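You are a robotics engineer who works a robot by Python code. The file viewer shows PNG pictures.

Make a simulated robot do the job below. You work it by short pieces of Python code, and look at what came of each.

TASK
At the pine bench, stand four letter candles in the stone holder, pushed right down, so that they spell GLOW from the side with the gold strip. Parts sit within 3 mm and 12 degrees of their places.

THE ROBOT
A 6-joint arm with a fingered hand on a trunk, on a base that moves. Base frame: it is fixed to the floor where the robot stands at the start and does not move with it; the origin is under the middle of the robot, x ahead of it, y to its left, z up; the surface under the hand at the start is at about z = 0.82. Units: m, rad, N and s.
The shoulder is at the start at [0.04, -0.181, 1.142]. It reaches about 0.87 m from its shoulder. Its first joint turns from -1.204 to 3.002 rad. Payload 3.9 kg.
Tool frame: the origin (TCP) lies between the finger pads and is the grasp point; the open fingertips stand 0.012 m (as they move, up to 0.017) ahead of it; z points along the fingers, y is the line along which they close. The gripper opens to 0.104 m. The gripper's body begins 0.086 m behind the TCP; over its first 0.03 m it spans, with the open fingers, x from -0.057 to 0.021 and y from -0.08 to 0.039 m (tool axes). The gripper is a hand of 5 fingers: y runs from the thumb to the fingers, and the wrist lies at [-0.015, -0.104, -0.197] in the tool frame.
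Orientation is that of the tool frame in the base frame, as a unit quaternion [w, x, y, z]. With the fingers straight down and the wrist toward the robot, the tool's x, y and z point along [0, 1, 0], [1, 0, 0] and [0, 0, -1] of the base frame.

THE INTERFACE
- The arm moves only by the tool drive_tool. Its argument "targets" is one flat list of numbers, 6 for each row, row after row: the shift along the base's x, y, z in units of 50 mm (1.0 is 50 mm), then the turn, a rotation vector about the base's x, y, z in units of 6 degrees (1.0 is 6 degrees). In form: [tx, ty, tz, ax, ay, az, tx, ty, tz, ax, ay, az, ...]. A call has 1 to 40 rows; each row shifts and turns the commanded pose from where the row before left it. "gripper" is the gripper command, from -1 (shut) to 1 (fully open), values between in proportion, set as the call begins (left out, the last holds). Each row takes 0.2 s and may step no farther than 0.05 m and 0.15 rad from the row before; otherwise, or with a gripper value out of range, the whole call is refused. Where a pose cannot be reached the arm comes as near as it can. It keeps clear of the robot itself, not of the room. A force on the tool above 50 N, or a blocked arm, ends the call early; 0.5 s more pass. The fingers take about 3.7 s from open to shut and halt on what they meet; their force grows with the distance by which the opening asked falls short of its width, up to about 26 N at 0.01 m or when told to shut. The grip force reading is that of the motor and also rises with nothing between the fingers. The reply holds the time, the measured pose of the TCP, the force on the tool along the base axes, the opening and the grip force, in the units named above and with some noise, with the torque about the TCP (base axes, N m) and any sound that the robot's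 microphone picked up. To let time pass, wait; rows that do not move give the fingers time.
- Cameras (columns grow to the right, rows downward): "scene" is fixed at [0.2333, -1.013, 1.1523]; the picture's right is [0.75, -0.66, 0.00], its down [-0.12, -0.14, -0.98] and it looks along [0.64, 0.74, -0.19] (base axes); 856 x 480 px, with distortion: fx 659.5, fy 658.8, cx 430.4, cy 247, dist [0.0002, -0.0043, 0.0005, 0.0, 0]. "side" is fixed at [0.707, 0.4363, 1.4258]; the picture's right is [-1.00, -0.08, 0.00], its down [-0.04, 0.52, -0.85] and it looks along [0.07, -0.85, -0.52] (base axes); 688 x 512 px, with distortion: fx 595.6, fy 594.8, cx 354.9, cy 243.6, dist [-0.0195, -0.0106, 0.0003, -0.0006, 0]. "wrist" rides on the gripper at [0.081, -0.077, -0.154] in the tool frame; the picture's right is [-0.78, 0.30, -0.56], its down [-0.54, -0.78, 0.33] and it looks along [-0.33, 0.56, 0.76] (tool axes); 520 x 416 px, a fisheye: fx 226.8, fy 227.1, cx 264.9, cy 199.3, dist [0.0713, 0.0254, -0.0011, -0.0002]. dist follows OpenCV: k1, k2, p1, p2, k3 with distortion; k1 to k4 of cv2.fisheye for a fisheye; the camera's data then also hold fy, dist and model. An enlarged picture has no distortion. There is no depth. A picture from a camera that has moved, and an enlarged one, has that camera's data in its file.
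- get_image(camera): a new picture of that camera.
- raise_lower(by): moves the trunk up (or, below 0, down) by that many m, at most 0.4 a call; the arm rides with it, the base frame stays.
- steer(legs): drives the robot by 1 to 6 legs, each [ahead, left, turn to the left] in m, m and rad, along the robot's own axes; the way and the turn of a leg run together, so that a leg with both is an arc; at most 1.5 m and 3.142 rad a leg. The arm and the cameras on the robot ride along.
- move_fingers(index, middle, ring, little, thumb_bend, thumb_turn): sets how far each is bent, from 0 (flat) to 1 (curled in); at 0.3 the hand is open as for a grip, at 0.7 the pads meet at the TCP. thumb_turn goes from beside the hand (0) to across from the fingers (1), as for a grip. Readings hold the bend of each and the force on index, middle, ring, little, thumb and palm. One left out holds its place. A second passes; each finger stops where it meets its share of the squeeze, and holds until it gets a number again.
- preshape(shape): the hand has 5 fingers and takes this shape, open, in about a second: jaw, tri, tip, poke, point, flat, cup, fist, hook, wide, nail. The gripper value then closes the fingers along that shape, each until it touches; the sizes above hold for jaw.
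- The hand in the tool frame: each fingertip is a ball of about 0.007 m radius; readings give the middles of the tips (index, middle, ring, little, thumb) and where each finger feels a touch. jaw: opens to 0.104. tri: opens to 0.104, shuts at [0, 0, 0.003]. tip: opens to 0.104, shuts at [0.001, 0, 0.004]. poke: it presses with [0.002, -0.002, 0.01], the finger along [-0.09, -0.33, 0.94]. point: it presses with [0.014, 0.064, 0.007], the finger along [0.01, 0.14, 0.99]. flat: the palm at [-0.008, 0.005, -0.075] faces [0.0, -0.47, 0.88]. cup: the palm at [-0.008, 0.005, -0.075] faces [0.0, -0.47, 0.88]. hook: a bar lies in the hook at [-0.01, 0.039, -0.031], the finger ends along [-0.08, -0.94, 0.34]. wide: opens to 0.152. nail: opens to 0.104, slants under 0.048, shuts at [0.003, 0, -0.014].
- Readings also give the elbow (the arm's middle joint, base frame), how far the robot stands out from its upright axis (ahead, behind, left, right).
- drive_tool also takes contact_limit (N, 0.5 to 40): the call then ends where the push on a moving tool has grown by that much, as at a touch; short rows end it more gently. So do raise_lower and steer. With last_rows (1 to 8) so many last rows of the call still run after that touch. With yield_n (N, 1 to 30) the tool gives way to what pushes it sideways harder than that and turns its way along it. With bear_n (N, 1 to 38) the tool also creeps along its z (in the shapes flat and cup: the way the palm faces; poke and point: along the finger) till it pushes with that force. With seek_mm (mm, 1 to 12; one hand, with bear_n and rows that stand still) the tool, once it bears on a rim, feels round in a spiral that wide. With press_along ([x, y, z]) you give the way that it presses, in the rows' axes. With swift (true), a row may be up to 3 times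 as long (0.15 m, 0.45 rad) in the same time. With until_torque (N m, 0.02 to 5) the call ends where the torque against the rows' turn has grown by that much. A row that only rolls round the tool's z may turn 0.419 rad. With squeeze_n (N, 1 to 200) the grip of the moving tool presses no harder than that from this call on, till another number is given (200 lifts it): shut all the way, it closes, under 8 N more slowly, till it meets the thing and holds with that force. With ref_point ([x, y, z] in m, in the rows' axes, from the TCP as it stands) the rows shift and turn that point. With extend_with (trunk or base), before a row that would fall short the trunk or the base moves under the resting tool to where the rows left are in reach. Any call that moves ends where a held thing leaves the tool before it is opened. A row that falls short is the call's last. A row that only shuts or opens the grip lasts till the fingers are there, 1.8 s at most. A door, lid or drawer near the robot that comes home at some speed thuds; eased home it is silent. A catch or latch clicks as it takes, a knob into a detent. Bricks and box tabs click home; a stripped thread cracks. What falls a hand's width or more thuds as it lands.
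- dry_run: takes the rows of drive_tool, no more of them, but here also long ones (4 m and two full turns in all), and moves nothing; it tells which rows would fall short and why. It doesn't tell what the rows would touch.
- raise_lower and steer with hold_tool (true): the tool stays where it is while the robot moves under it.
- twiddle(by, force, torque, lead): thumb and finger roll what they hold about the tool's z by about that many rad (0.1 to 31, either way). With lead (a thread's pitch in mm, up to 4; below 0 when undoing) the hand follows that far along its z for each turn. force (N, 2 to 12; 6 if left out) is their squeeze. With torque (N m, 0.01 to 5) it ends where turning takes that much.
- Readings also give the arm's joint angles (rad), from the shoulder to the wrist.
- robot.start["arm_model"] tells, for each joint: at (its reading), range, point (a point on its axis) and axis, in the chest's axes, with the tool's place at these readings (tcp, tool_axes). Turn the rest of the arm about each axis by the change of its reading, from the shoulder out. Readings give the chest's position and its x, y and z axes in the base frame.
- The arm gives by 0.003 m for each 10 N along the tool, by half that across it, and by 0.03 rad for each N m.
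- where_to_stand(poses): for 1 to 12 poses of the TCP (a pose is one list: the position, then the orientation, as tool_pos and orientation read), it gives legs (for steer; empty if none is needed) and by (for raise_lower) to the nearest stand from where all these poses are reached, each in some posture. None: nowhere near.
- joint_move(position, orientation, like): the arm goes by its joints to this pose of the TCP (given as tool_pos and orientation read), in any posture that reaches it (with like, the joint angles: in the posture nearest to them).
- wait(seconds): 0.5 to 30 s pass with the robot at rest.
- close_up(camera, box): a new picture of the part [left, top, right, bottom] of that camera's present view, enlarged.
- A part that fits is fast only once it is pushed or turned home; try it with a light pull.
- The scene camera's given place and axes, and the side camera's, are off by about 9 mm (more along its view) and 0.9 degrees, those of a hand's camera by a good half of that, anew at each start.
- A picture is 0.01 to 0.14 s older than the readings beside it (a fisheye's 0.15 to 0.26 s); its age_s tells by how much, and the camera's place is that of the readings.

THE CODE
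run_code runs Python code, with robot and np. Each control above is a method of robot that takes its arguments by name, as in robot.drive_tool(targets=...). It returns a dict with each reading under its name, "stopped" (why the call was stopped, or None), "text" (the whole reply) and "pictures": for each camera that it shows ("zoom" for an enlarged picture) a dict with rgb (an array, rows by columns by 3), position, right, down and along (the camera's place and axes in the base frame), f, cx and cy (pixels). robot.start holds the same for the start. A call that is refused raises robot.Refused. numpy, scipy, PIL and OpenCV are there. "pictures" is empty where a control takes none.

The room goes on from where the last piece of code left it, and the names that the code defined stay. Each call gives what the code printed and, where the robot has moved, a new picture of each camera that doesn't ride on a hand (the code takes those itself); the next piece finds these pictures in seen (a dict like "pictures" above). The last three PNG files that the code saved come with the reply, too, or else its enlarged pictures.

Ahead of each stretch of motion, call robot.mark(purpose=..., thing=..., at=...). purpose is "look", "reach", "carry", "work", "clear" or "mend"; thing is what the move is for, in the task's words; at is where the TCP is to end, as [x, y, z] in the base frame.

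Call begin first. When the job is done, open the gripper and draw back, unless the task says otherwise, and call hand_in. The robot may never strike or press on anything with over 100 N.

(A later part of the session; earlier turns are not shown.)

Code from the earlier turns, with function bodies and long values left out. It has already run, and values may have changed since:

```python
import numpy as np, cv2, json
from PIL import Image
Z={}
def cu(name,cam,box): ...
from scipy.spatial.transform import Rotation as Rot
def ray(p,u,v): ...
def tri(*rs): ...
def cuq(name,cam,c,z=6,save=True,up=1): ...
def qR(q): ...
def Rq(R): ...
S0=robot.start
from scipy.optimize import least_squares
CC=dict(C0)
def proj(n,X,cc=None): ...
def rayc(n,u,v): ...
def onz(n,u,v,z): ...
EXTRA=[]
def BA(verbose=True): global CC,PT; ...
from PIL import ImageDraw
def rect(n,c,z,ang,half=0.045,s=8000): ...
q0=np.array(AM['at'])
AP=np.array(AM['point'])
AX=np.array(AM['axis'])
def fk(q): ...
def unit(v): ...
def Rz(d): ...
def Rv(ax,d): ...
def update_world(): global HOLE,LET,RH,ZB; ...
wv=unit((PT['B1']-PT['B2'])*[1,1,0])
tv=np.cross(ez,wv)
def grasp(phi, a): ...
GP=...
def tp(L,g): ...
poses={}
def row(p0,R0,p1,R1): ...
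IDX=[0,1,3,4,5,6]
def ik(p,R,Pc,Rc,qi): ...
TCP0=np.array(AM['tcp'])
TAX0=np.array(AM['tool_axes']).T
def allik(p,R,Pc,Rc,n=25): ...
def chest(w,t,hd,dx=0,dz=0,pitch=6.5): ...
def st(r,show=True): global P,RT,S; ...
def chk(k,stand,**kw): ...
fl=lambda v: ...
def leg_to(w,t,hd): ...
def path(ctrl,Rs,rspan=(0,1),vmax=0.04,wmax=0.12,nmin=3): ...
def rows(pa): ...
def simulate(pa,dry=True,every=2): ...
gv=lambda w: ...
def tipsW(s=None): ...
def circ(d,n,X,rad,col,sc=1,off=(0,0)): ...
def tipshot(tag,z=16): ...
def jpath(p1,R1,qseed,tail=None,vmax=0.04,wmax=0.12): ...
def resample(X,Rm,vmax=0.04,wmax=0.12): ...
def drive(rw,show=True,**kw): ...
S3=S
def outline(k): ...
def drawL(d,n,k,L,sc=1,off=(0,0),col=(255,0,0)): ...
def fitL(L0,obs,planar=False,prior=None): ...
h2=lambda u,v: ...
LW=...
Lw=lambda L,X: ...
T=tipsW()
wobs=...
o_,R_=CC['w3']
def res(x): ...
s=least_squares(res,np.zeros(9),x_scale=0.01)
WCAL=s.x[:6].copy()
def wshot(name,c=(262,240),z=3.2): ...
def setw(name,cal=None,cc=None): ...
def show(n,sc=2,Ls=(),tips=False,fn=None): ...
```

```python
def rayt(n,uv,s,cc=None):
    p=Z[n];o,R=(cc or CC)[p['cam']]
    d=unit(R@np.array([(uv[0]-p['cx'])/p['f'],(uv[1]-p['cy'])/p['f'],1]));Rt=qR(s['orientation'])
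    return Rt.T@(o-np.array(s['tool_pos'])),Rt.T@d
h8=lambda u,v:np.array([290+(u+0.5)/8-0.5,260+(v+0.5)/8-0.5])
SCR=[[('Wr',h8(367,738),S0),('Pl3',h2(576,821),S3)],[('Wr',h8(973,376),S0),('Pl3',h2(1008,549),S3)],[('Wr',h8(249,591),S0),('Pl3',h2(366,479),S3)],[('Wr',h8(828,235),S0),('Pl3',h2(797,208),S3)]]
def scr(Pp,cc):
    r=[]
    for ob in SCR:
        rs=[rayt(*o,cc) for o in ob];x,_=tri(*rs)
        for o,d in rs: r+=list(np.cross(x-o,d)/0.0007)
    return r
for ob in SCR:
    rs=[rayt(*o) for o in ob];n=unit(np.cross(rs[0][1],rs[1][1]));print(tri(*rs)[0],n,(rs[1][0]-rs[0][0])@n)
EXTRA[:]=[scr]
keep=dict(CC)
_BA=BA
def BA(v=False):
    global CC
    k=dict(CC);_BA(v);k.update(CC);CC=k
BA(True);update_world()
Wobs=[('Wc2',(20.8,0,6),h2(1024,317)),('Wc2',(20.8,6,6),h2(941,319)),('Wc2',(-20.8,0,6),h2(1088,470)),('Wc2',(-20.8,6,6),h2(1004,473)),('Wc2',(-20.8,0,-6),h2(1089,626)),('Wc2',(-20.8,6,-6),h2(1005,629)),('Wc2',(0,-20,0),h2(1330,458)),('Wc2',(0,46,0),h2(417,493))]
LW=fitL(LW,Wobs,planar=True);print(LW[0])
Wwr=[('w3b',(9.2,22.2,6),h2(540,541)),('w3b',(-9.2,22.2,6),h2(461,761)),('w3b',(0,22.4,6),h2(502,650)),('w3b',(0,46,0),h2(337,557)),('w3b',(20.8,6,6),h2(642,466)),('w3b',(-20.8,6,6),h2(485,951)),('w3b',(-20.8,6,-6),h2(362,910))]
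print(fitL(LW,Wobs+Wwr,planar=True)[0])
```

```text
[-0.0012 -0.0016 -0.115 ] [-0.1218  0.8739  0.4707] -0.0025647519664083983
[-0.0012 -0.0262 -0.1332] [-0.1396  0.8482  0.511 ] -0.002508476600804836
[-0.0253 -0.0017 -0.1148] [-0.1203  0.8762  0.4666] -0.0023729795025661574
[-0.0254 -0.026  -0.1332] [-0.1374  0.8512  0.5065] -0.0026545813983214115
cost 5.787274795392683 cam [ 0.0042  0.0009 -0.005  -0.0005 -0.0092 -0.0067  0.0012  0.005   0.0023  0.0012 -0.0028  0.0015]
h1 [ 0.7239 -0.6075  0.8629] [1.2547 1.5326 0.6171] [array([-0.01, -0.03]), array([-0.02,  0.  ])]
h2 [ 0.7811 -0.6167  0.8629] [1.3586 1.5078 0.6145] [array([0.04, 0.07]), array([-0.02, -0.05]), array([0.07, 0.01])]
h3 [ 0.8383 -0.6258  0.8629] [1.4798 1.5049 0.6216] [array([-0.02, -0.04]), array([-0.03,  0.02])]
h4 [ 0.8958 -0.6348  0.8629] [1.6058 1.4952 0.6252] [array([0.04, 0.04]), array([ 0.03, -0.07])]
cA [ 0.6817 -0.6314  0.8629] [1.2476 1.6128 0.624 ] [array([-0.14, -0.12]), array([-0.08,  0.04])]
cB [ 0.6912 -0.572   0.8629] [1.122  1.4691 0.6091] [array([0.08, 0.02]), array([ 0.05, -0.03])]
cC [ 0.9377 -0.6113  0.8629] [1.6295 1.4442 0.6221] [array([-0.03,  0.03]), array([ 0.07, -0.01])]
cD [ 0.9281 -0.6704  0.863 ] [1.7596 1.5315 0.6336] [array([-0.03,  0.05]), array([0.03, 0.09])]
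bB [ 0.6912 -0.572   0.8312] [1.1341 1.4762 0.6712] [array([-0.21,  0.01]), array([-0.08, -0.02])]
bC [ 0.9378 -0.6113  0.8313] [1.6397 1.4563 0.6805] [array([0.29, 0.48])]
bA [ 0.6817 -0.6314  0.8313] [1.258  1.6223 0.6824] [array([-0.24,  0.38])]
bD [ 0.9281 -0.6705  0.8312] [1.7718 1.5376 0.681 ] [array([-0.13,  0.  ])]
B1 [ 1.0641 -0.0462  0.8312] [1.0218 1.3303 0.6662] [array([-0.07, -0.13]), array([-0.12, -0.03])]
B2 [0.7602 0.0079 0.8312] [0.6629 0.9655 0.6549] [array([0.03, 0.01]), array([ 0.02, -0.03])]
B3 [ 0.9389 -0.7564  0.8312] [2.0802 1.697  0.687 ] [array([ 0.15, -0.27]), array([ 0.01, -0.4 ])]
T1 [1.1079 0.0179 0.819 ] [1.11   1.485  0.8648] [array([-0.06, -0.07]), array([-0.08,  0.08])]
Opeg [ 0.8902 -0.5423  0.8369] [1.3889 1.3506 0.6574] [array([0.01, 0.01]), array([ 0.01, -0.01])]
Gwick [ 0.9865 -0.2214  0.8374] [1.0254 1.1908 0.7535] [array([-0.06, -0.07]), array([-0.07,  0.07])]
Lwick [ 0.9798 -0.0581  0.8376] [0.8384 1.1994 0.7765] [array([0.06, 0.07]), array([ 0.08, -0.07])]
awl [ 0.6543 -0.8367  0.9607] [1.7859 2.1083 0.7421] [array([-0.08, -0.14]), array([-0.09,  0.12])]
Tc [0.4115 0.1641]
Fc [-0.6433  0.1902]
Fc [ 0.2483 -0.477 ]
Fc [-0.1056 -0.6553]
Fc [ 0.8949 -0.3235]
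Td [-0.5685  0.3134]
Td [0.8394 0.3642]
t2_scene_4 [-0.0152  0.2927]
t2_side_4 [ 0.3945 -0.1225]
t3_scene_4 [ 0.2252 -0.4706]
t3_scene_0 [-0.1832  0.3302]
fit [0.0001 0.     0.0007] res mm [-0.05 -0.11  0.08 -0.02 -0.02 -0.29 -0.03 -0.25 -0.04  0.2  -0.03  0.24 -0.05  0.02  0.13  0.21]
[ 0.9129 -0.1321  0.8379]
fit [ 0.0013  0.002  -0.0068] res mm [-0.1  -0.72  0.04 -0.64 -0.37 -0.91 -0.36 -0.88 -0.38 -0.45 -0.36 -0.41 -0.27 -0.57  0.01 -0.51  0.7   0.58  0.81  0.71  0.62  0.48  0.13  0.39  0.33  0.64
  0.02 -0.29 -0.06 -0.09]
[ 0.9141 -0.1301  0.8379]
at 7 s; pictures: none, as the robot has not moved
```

```python
LW=(np.r_[LW[0][:2],ZB+0.006],LW[1]);LW=fitL(LW,Wobs+Wwr,planar=True);print(LW[0])
PIN=np.array([0.0003,0.0004,0.0036])
def tp(L,g):
    R=L[1]@g[1];return L[0]+L[1]@np.array(g[0])-R@PIN,R
GP['W']=([0,0.0148,0.003],grasp(0,45))
pW,RW=tp(LW,GP['W'])
robot.mark(purpose='reach',thing='letter candle W',at=fl(pW))
pa=path([P,pW+[0,0,0.034],pW+[0,0,0.026],pW+[0,0,0.005]],[RT,RW],rspan=(0,0.6),vmax=0.015)
simulate(pa)
drive(rows(pa))
inL=lambda L,X:(np.asarray(X)-L[0])@L[1]*1000
print('err',P-pa[0][-1],np.degrees(Rot.from_matrix(RT@RW.T).as_rotvec()),inL(LW,tipsW()[[0,4]]))
wshot('w4',c=(262,240),z=4);show('w4',2,[('W',LW)],True)
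cuq('c4','scene',(372,297),z=9,save=False);show('c4',2,[('W',LW)],True)
```

```text
fit [ 0.0016  0.002  -0.004 ] res mm [ 0.06 -0.17  0.2  -0.08 -0.09 -0.36 -0.09 -0.34 -0.11  0.09 -0.09  0.13 -0.07 -0.04  0.25  0.07  0.23  0.29  0.36  0.37  0.16  0.17 -0.32  0.17 -0.15  0.31
 -0.41 -0.72 -0.46 -0.51]
[ 0.9145 -0.13    0.8372]
0 True [ 0.882 -0.07   0.878] [ 0.88 -0.11  1.22 -0.21 -1.02 -0.89] elb [ 0.43 -0.11  0.93] w0.44 wr [ 0.72 -0.08  1.03] w0.719 cam [ 0.7  -0.03  0.93]
2 True [ 0.887 -0.084  0.878] [ 0.88 -0.07  1.23 -0.14 -1.03 -0.93] elb [ 0.43 -0.12  0.93] w0.44 wr [ 0.72 -0.09  1.03] w0.727 cam [ 0.71 -0.05  0.93]
4 True [ 0.895 -0.108  0.876] [ 0.89  0.01  1.24  0.01 -1.04 -1.03] elb [ 0.44 -0.14  0.92] w0.46 wr [ 0.73 -0.13  1.03] w0.742 cam [ 0.71 -0.09  0.93]
6 True [ 0.9   -0.121  0.862] [ 0.88  0.04  1.21  0.06 -1.   -1.06] elb [ 0.44 -0.15  0.92] w0.46 wr [ 0.74 -0.14  1.01] w0.749 cam [ 0.72 -0.1   0.91]
8 True [ 0.9   -0.121  0.848] [ 0.86  0.04  1.19  0.06 -0.97 -1.06] elb [ 0.43 -0.15  0.92] w0.45 wr [ 0.74 -0.14  1.  ] w0.749 cam [ 0.72 -0.1   0.9 ]
every row is in reach
fingertips at the last pose, as now bent (base frame): [[0.917, -0.098, 0.845], [0.874, -0.111, 0.887], [0.878, -0.117, 0.904], [0.88, -0.119, 0.918], [0.885, -0.149, 0.846]]
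t: 8.9
tool_pos: [0.8988, -0.1224, 0.8472]
orientation: [0.365, 0.25, 0.89, -0.106]
contact_force: [-0.3, -0.5, 0.8]
ft_torque: [0.01, -0.02, 0.07]
grip_width: 0.0463
grip_force: 0.1
shape: tip
bend: [0.52, 0.93, 0.95, 0.96, 0.52, 1.0]
finger forces: [0.0, 0.0, 0.1, 0.0, 0.0, 0.1]
fingertips: [[0.0007, 0.0306, 0.0042], [-0.0091, -0.0036, -0.0473], [-0.0252, -0.0064, -0.055], [-0.0369, -0.0084, -0.062], [-0.0002, -0.031, 0.0029]]
joint angles: [0.859, 0.031, 0.0, 1.199, 0.042, -0.979, -1.051]
elbow: [0.4352, -0.1517, 0.9214]
joints allow a turn about the tool's z of: [0.698, -1.047]
trunk travel left (down, up): [-0.251, 0.206]
robot x, y, heading: [0.1065, -0.0424, 0.259]
stands out: [0.779, 0.309, 0.284, 0.316]
chest position: [0.1105, -0.0425, 1.1442]
chest axes: [[0.9602, 0.2548, -0.1148], [-0.2563, 0.9666, 0.0022], [0.1115, 0.0273, 0.9934]]
err [-0.0008 -0.001  -0.0008] [-0.1448  0.4423 -0.1235] [[ 28.9198  14.8259   6.3214]
 [-32.6687  15.2323   8.2595]]
at 9 s; pictures: scene, side, w4.png, c4.png
```

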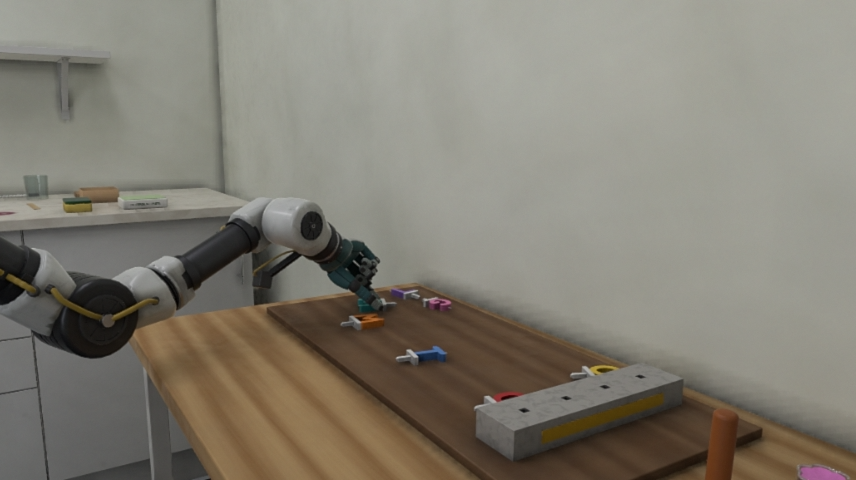

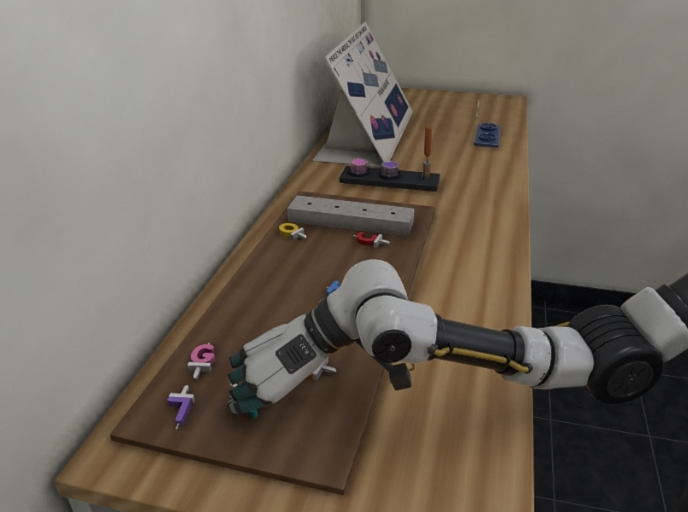

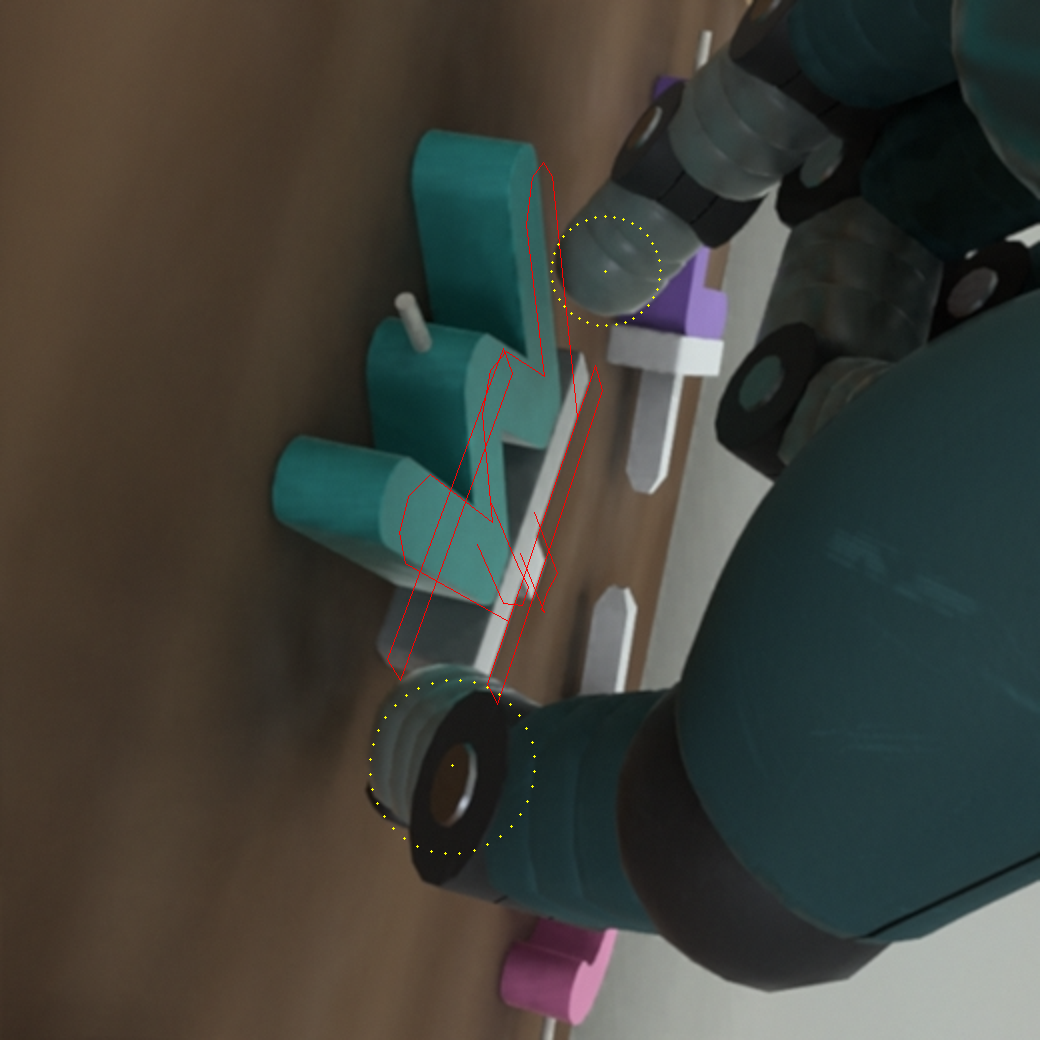

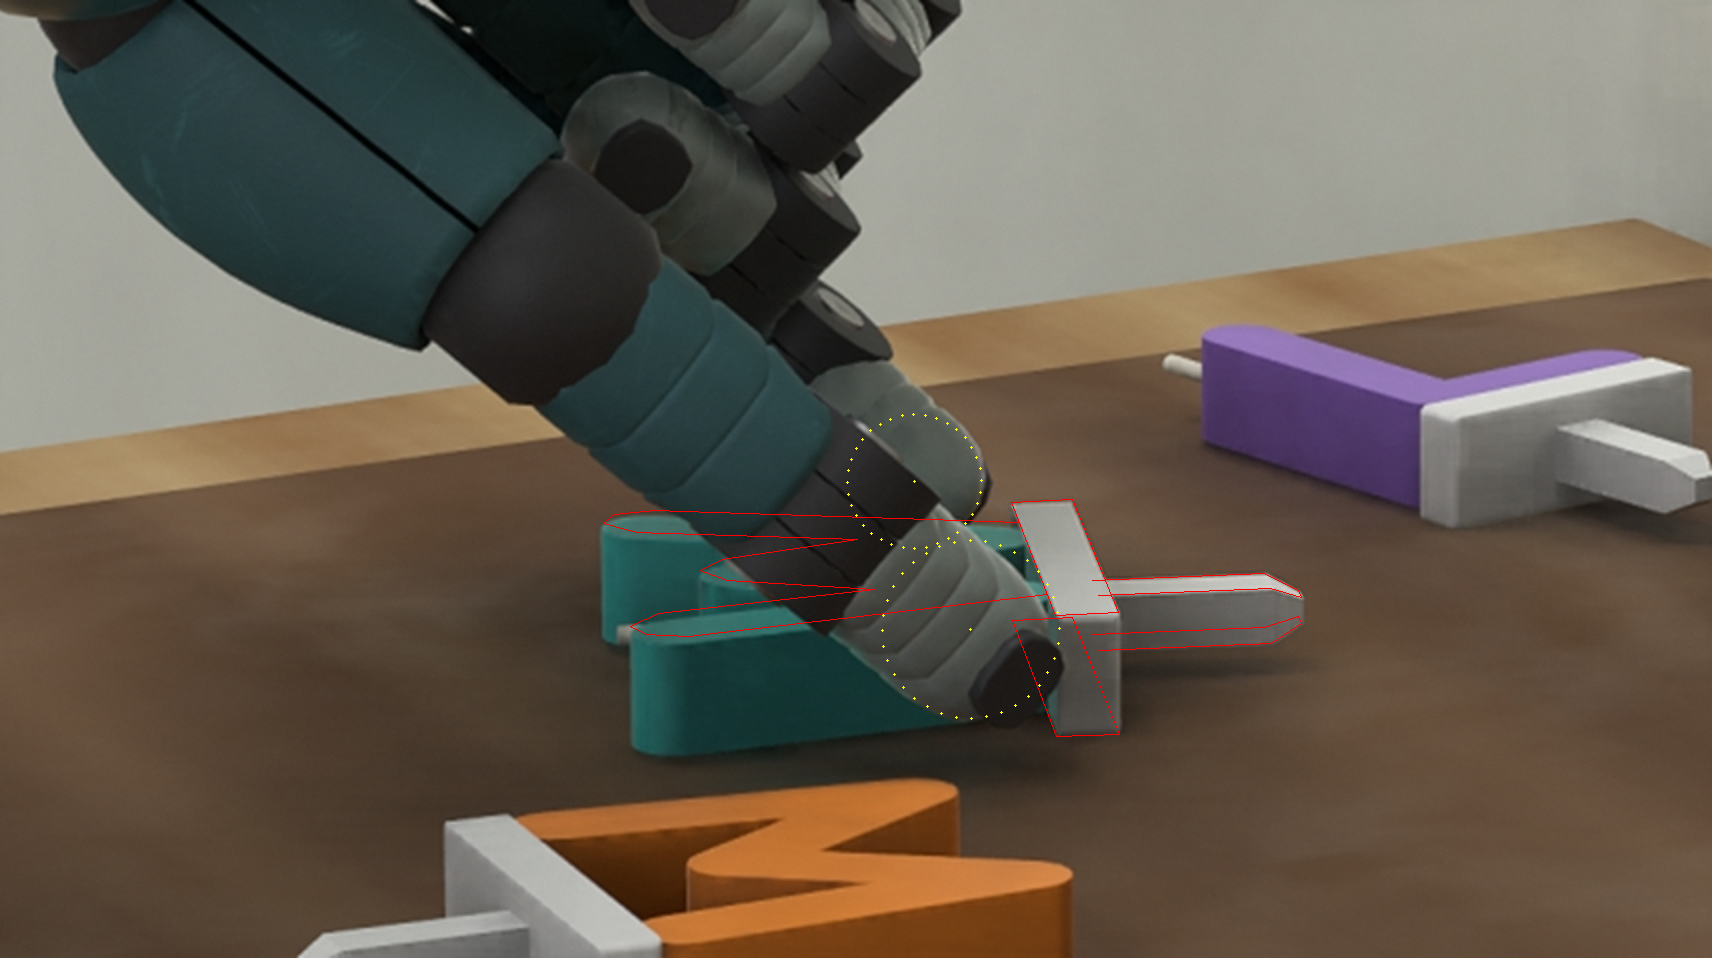

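```python
tgt=pW+[0,0,-0.0006]
pa=path([P,tgt],[RT,RW],nmin=2)
drive(rows(pa),show=False,contact_limit=3)
print(S['contact_force'],S['finger forces'],'err',P-tgt,inL(LW,tipsW()[[0,4]]))
drive([0]*6,gripper=-1,squeeze_n=16)
print(inL(LW,tipsW()[[0,4]]))
wshot('w5',c=(262,240),z=4);show('w5',2,[('W',LW)],True)
cuq('c5','scene',(372,297),z=9,save=False);show('c5',2,[('W',LW)],True)
```

```text
[0.3, -0.7, 0.3] [0.0, 0.0, 0.0, 0.0, 0.2, 0.0] err [0.0007 0.001  0.0004] [[ 31.4594  14.7755   2.2359]
 [-30.1459  14.7411   3.5954]]
t: 11.6
tool_pos: [0.9001, -0.1202, 0.8428]
orientation: [0.371, 0.248, 0.889, -0.101]
contact_force: [0.4, 0.3, 0.7]
mean force: [-0.06, -0.1, 0.53]
ft_torque: [0.01, 0.0, -0.01]
grip_width: 0.0296
grip_force: 7.0
shape: tip
bend: [0.59, 0.96, 0.98, 1.0, 0.59, 1.0]
finger forces: [9.2, 0.0, 0.1, 0.0, 8.7, 0.0]
fingertips: [[0.0016, 0.0211, 0.0042], [-0.0093, -0.0037, -0.052], [-0.0254, -0.0063, -0.0602], [-0.0368, -0.0065, -0.0656], [0.0001, -0.0211, 0.0016]]
touch: [[0.0008, 0.0169, 0.0039], -, -, -, [0.0009, -0.0156, 0.0023]]
joint angles: [0.848, 0.031, 0.0, 1.196, 0.051, -0.955, -1.063]
elbow: [0.4301, -0.152, 0.9164]
joints allow a turn about the tool's z of: [0.698, -1.047]
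trunk travel left (down, up): [-0.251, 0.206]
robot x, y, heading: [0.1065, -0.0424, 0.259]
stands out: [0.774, 0.309, 0.284, 0.308]
chest position: [0.1103, -0.0424, 1.1442]
chest axes: [[0.9602, 0.2548, -0.1146], [-0.2563, 0.9666, 0.0021], [0.1113, 0.0274, 0.9934]]
[[ 22.0307  15.6528   1.5885]
 [-20.1856  16.1959   4.297 ]]
at 12 s; pictures: scene, side, w5.png, c5.png
```

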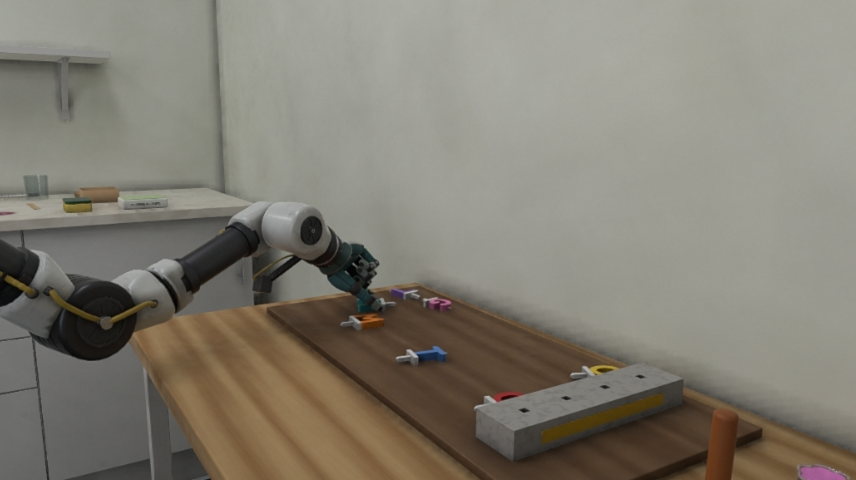

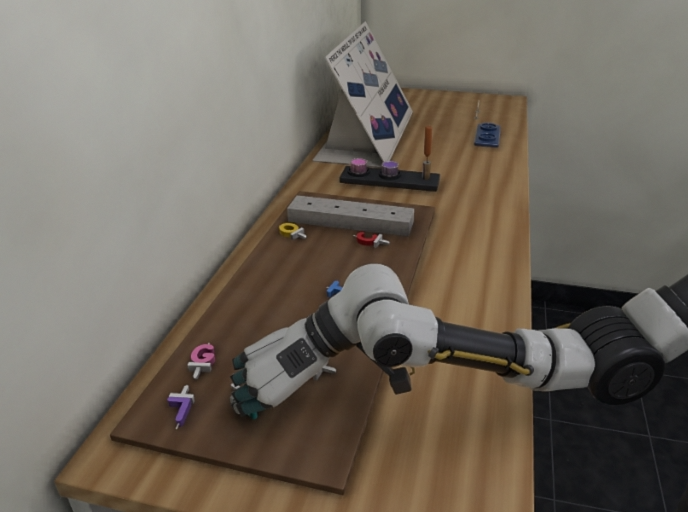

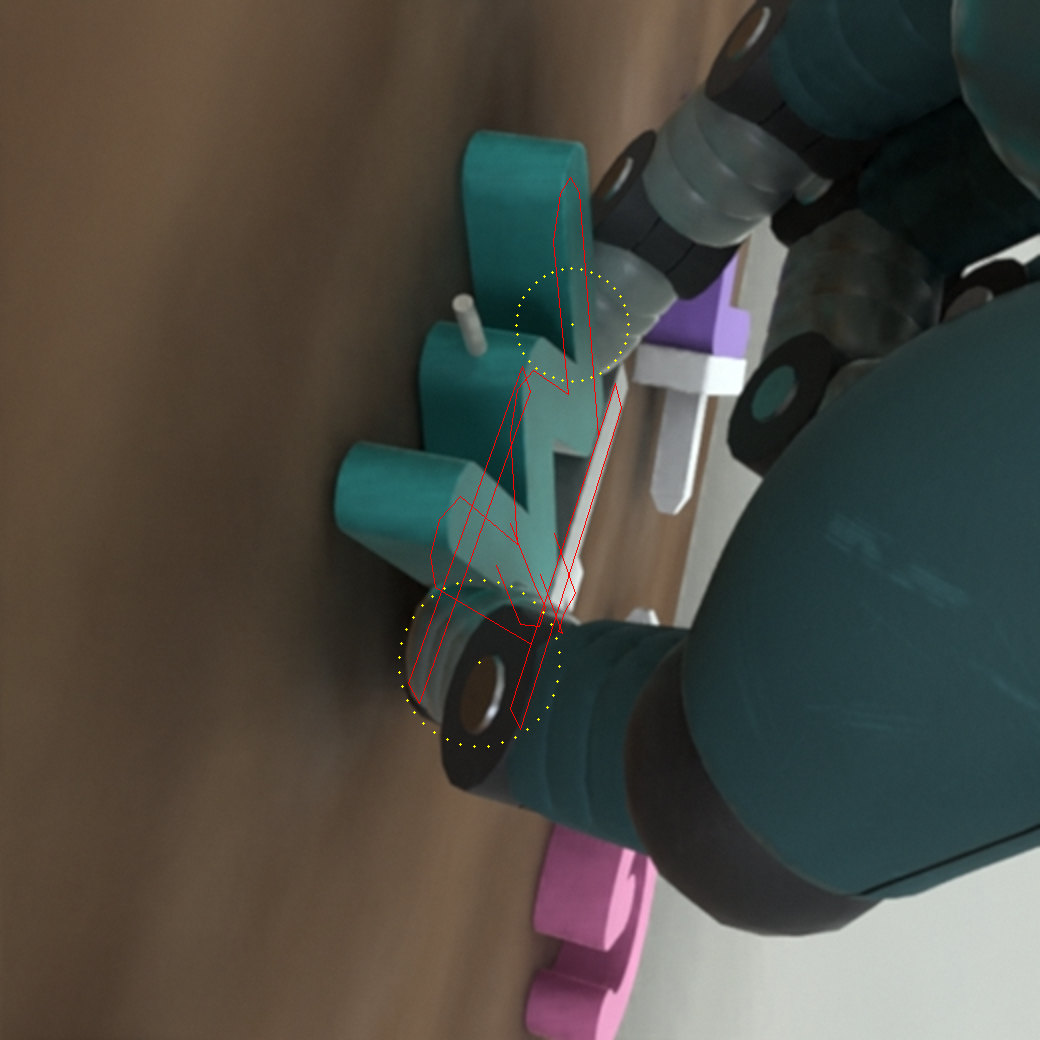

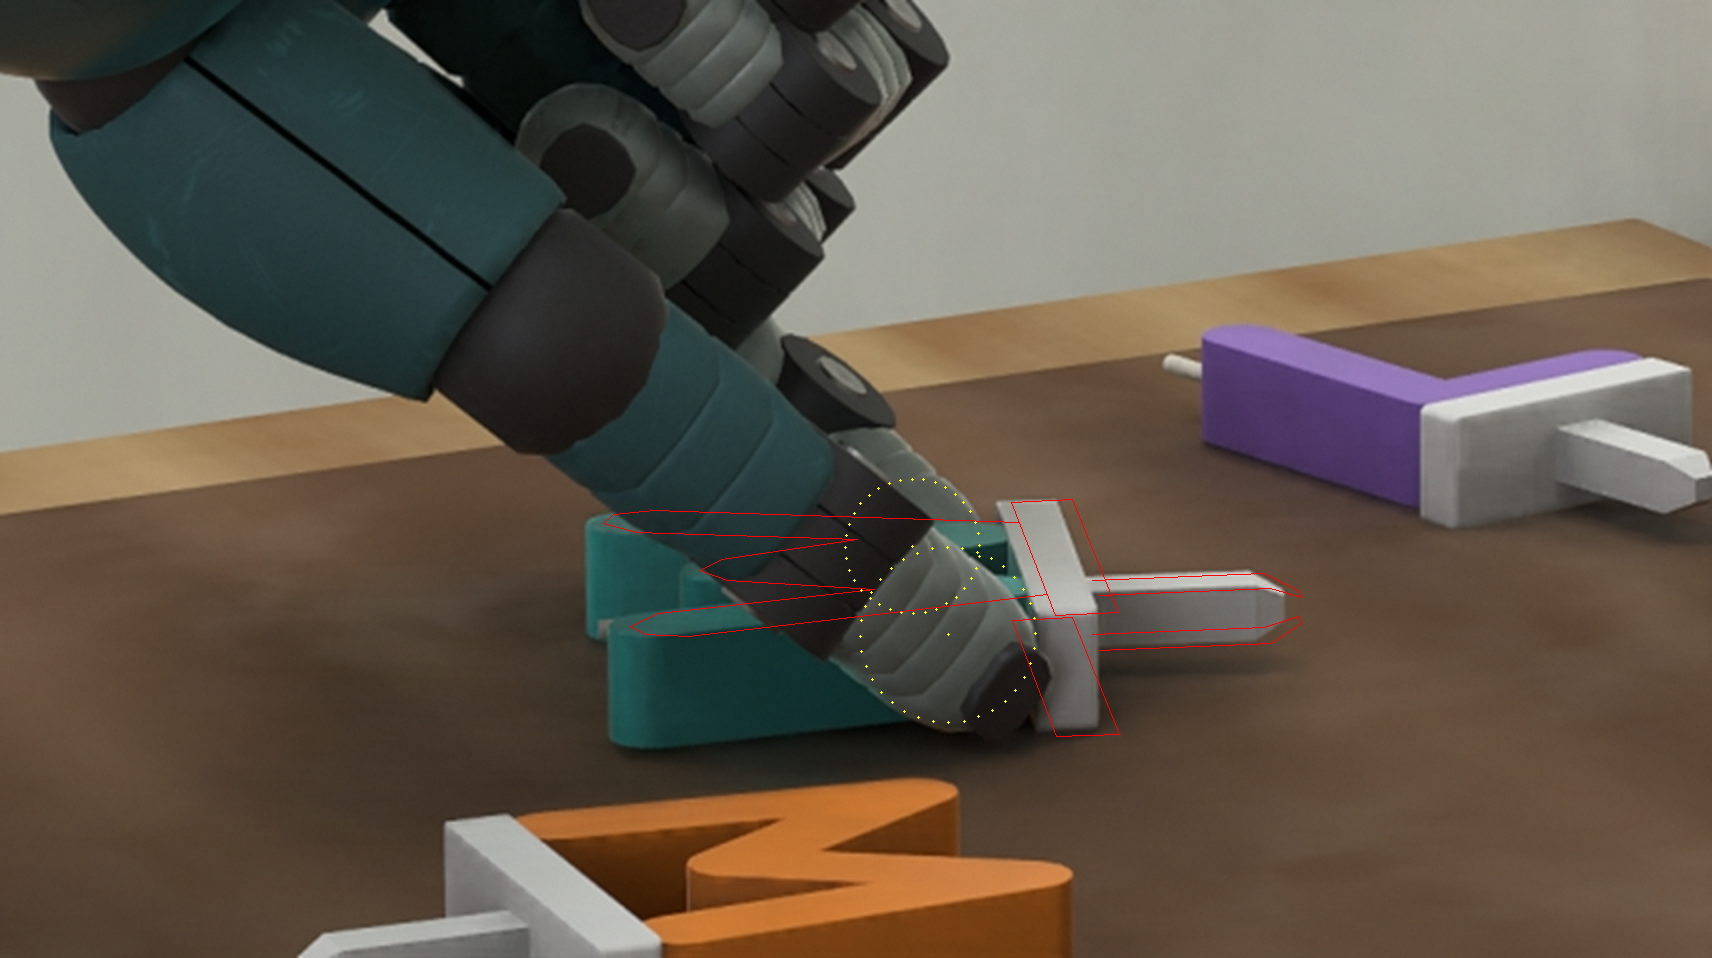

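```python
def bodies(q,pc,rc):
    R=np.eye(3);t=np.zeros(3);Pn={};A={}
    for i in IDX:
        Pn[i]=rc@(R@AP[i]+t)+pc;A[i]=rc@R@AX[i]
        Ri=cv2.Rodrigues(AX[i]*(q[i]-q0[i]))[0];t=R@(AP[i]-Ri@AP[i])+t;R=R@Ri
    p=rc@(R@TCP0+t)+pc;Rt=rc@R@TAX0
    F=Pn[4]+A[4]*((Pn[5]-Pn[4])@A[4])
    caps=[('upper',Pn[1],Pn[3],0.06),('elbow',Pn[3]-0.02*A[3],Pn[3]+0.02*A[3],0.072),('fore',Pn[4],F,0.045),('wr',F-0.02*A[5],Pn[5],0.05),('flange',Pn[5],Pn[5]+0.075*A[6],0.048),('cam',p+Rt@[0.087,-0.088,-0.168],p+Rt@[0.087,-0.088,-0.168],0.028),
      ('palm',p+Rt@[0.0,0.02,-0.078],p+Rt@[-0.04,0.02,-0.078],0.02)]
    return [(n,a+(b-a)*f,r) for n,a,b,r in caps for f in np.linspace(0,1,7)]
def clear(q,pc,rc):
    out={}
    aw=PT['awl']
    for n,c,r in bodies(q,pc,rc):
        d={'awl':np.linalg.norm(c-[aw[0],aw[1],min(c[2],aw[2]-0.008)])-r-0.01,'wall':1.086-c@wv-r,
           'bench':np.hypot(max(0.528-c@wv,0),max(c[2]-0.831,0))-r}
        for k,v in d.items():
            if k not in out or v<out[k][0]: out[k]=(round(float(v),3),n)
    return out
for k in 'WOLG': poses[k+'i']=tp((HOLE[k],RH),GP[k])
for k in ['Wi','Oi','Li','Gi']:
    for stand in [(0.225,-0.23,15),(0.225,-0.2,10),(0.2,-0.2,5),(0.225,-0.15,5),(0.15,-0.2,5),(0.225,-0.3,10)]:
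        c=chk(k,stand)
        print(k,stand,None if c is None else (c[0].round(2),clear(c[0],*chest(*stand))))
```

```text
Wi (0.225, -0.23, 15) (array([ 0.76,  0.91,  0.  ,  0.98,  1.42, -1.13,  0.15]), {'awl': (0.082, 'wr'), 'wall': (0.051, 'palm'), 'bench': (0.056, 'palm')})
Wi (0.225, -0.2, 10) (array([ 1.03,  0.78,  0.  ,  0.7 ,  1.28, -1.23, -0.04]), {'awl': (0.082, 'wr'), 'wall': (0.051, 'palm'), 'bench': (0.056, 'palm')})
Wi (0.2, -0.2, 5) None
Wi (0.225, -0.15, 5) None
Wi (0.15, -0.2, 5) None
Wi (0.225, -0.3, 10) (array([ 0.84,  0.66,  0.  ,  1.1 ,  1.14, -1.16,  0.28]), {'awl': (0.082, 'wr'), 'wall': (0.051, 'palm'), 'bench': (0.056, 'palm')})
Oi (0.225, -0.23, 15) (array([ 0.29,  1.19,  0.  ,  1.4 ,  1.72, -0.85,  0.36]), {'awl': (0.055, 'wr'), 'wall': (0.11, 'palm'), 'bench': (0.067, 'palm')})
Oi (0.225, -0.2, 10) (array([ 0.56,  0.99,  0.  ,  1.27,  1.53, -1.08,  0.27]), {'awl': (0.055, 'wr'), 'wall': (0.11, 'palm'), 'bench': (0.067, 'palm')})
Oi (0.2, -0.2, 5) (array([ 0.9 ,  0.73,  0.  ,  1.  ,  1.27, -1.25,  0.13]), {'awl': (0.055, 'wr'), 'wall': (0.11, 'palm'), 'bench': (0.067, 'palm')})
Oi (0.225, -0.15, 5) (array([ 0.83,  0.85,  0.  ,  0.99,  1.41, -1.26,  0.07]), {'awl': (0.055, 'wr'), 'wall': (0.11, 'palm'), 'bench': (0.067, 'palm')})
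Oi (0.15, -0.2, 5) None
Oi (0.225, -0.3, 10) (array([ 0.55,  0.81,  0.  ,  1.5 ,  1.23, -1.08,  0.53]), {'awl': (0.055, 'wr'), 'wall': (0.11, 'palm'), 'bench': (0.034, 'elbow')})
Li (0.225, -0.23, 15) None
Li (0.225, -0.2, 10) (array([-0.03,  1.44,  0.  ,  1.58,  2.08, -0.6 ,  0.24]), {'awl': (0.047, 'wr'), 'wall': (0.177, 'palm'), 'bench': (0.063, 'palm')})
Li (0.2, -0.2, 5) (array([ 0.48,  0.95,  0.  ,  1.44,  1.5 , -1.07,  0.35]), {'awl': (0.047, 'wr'), 'wall': (0.177, 'palm'), 'bench': (0.063, 'palm')})
Li (0.225, -0.15, 5) (array([ 0.35,  1.13,  0.  ,  1.41,  1.75, -0.99,  0.23]), {'awl': (0.047, 'wr'), 'wall': (0.177, 'palm'), 'bench': (0.063, 'palm')})
Li (0.15, -0.2, 5) (array([ 0.78,  0.78,  0.  ,  1.13,  1.33, -1.22,  0.19]), {'awl': (0.047, 'wr'), 'wall': (0.177, 'palm'), 'bench': (0.063, 'palm')})
Li (0.225, -0.3, 10) (array([ 0.16,  1.09,  0.  ,  1.82,  1.35, -0.79,  0.75]), {'awl': (0.047, 'wr'), 'wall': (0.177, 'palm'), 'bench': (0.063, 'palm')})
Gi (0.225, -0.23, 15) (array([ 0.28,  1.29,  0.  ,  1.48,  1.78, -1.44,  0.8 ]), {'awl': (0.084, 'flange'), 'wall': (0.186, 'cam'), 'bench': (0.051, 'palm')})
Gi (0.225, -0.2, 10) (array([ 0.58,  1.04,  0.  ,  1.35,  1.51, -1.72,  0.74]), {'awl': (0.084, 'flange'), 'wall': (0.186, 'cam'), 'bench': (0.051, 'palm')})
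Gi (0.2, -0.2, 5) (array([ 0.91,  0.74,  0.  ,  1.1 ,  1.15, -1.89,  0.6 ]), {'awl': (0.084, 'flange'), 'wall': (0.186, 'cam'), 'bench': (0.051, 'palm')})
Gi (0.225, -0.15, 5) (array([ 0.84,  0.86,  0.  ,  1.1 ,  1.27, -1.88,  0.55]), {'awl': (0.084, 'flange'), 'wall': (0.186, 'cam'), 'bench': (0.051, 'palm')})
Gi (0.15, -0.2, 5) None
Gi (0.225, -0.3, 10) (array([ 0.59,  0.86,  0.  ,  1.58,  1.37, -1.74,  0.97]), {'awl': (0.084, 'flange'), 'wall': (0.186, 'cam'), 'bench': (0.05, 'elbow')})
at 12 s; pictures: none, as the robot has not moved
```

```python
def simulate(pa,dry=True,every=2):
    q=np.array(S['joint angles']);pc=np.array(S['chest position']);rc=np.array(S['chest axes']).T
    for i,(p,R) in enumerate(zip(*pa)):
        q,ok=ik(p,R,pc,rc,q)
        if i%every==0 or i==len(pa[0])-1 or not ok: print(i,ok,p.round(3),q[IDX].round(2),clear(q,pc,rc))
    if dry: print(robot.dry_run(targets=rows(pa))['text'].split('\n')[0])
def before_steer(p,R,stand):
    x,y,h=S['robot x, y, heading'];b=stand[0]*wv+stand[1]*tv;D=Rz(np.degrees(h)-stand[2])
    return np.array([x,y,0])+D@(p-b),D@R
def inhand(L): return RT.T@(L[0]-P),RT.T@L[1]
def held(): return P+RT@IH[0],RT@IH[1]
def toolfor(L):
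    R=L[1]@IH[1].T;return L[0]-R@IH[0],R
IH=inhand((Lw(LW,(1,1.8,0)),LW[1]))
standB=(0.222,-0.23,14)
pI,RI=toolfor((HOLE['W']+[0,0,0.075],RH))
p1,R1=before_steer(pI,RI,standB)
pa=path([P,P+[0,0,0.09],(P+p1)/2*[1,1,0]+[0.02,0,0.96],p1],[RT,R1],rspan=(0.08,1))
simulate(pa)
```

```text
0 True [ 0.9   -0.12   0.843] [ 0.85  0.04  1.18  0.06 -0.95 -1.06] {'awl': (0.616, 'elbow'), 'wall': (0.177, 'palm'), 'bench': (0.038, 'elbow')}
2 True [ 0.9   -0.125  0.884] [ 0.9   0.05  1.24  0.08 -1.06 -1.03] {'awl': (0.61, 'elbow'), 'wall': (0.175, 'palm'), 'bench': (0.041, 'elbow')}
4 True [ 0.897 -0.15   0.927] [ 0.97  0.14  1.29  0.19 -1.21 -0.83] {'awl': (0.582, 'elbow'), 'wall': (0.161, 'palm'), 'bench': (0.053, 'elbow')}
6 True [ 0.893 -0.184  0.945] [ 1.    0.25  1.3   0.33 -1.28 -0.64] {'awl': (0.547, 'elbow'), 'wall': (0.147, 'palm'), 'bench': (0.06, 'elbow')}
8 True [ 0.888 -0.218  0.95 ] [ 1.02  0.36  1.28  0.48 -1.31 -0.46] {'awl': (0.514, 'elbow'), 'wall': (0.137, 'palm'), 'bench': (0.066, 'elbow')}
10 True [ 0.881 -0.25   0.953] [ 1.01  0.47  1.26  0.63 -1.32 -0.28] {'awl': (0.484, 'wr'), 'wall': (0.132, 'palm'), 'bench': (0.072, 'elbow')}
12 True [ 0.872 -0.282  0.955] [ 1.    0.57  1.24  0.78 -1.32 -0.11] {'awl': (0.438, 'wr'), 'wall': (0.13, 'palm'), 'bench': (0.078, 'elbow')}
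14 True [ 0.862 -0.315  0.956] [ 0.97  0.68  1.2   0.94 -1.3   0.04] {'awl': (0.39, 'wr'), 'wall': (0.134, 'palm'), 'bench': (0.085, 'elbow')}
16 True [ 0.849 -0.352  0.955] [ 0.94  0.79  1.15  1.11 -1.27  0.18] {'awl': (0.338, 'wr'), 'wall': (0.141, 'palm'), 'bench': (0.094, 'elbow')}
18 True [ 0.833 -0.395  0.954] [ 0.9   0.89  1.07  1.29 -1.25  0.26] {'awl': (0.282, 'wr'), 'wall': (0.153, 'palm'), 'bench': (0.106, 'elbow')}
19 True [ 0.829 -0.407  0.953] [ 0.9   0.92  1.04  1.33 -1.25  0.26] {'awl': (0.268, 'wr'), 'wall': (0.157, 'palm'), 'bench': (0.11, 'elbow')}
every row is in reach
at 12 s; pictures: scene, side
```

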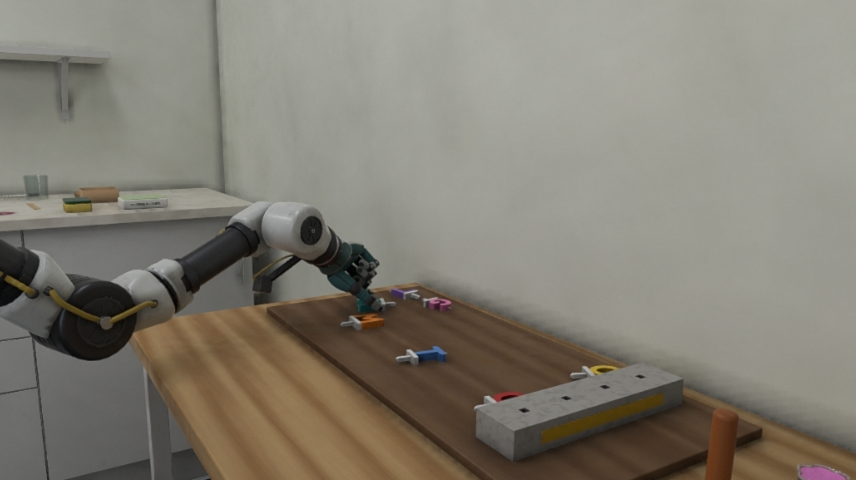

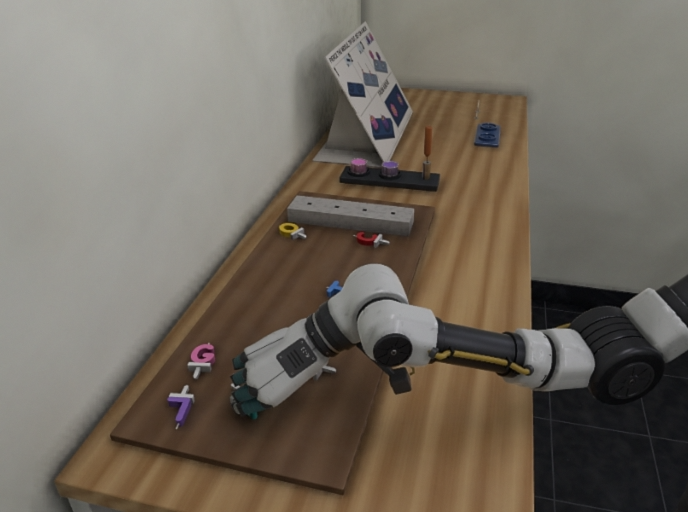

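```python
robot.mark(purpose='carry',thing='letter candle W',at=fl(toolfor((HOLE['W'],RH))[0]))
drive(rows(pa))
def look(tag,k,z=8,sc=2,ov=True,dz=0.012):
    L=held();c=Lw(L,(0,dz*1000,0))
    for cam,s in [('scene','c'),('side','d')]:
        cuq(tag+s,cam,proj(cam,c),z=z*(0.8 if cam=='scene' else 1.3),save=False);show(tag+s,sc,[(k,L)] if ov else [],ov)
look('a6','W')
```

```text
t: 16.4
tool_pos: [0.8278, -0.4076, 0.9521]
orientation: [-0.249, 0.701, 0.603, 0.288]
contact_force: [0.9, -0.6, -0.2]
ft_torque: [0.01, 0.02, -0.02]
grip_width: 0.0273
grip_force: 7.6
shape: tip
bend: [0.59, 1.0, 1.0, 1.0, 0.6, 1.0]
finger forces: [5.9, 0.0, 0.0, 0.0, 5.6, 0.0]
fingertips: [[0.0001, 0.0215, 0.0037], [-0.0082, -0.0032, -0.0575], [-0.0256, -0.0041, -0.0667], [-0.0371, -0.0052, -0.0697], [-0.0016, -0.0211, 0.0023]]
touch: [[0.0002, 0.0168, 0.0039], -, -, -, [-0.0003, -0.0153, 0.0022]]
joint angles: [0.878, 0.923, 0.0, 1.08, 1.323, -1.255, 0.291]
elbow: [0.4136, -0.4215, 1.0203]
joints allow a turn about the tool's z of: [1.222, -0.349]
trunk travel left (down, up): [-0.251, 0.206]
robot x, y, heading: [0.1065, -0.0424, 0.259]
stands out: [0.641, 0.309, 0.284, 0.69]
chest position: [0.1111, -0.0433, 1.1462]
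chest axes: [[0.9602, 0.255, -0.114], [-0.2562, 0.9666, 0.0043], [0.1113, 0.025, 0.9935]]
at 16 s; pictures: scene, side, a6c.png, a6d.png
```

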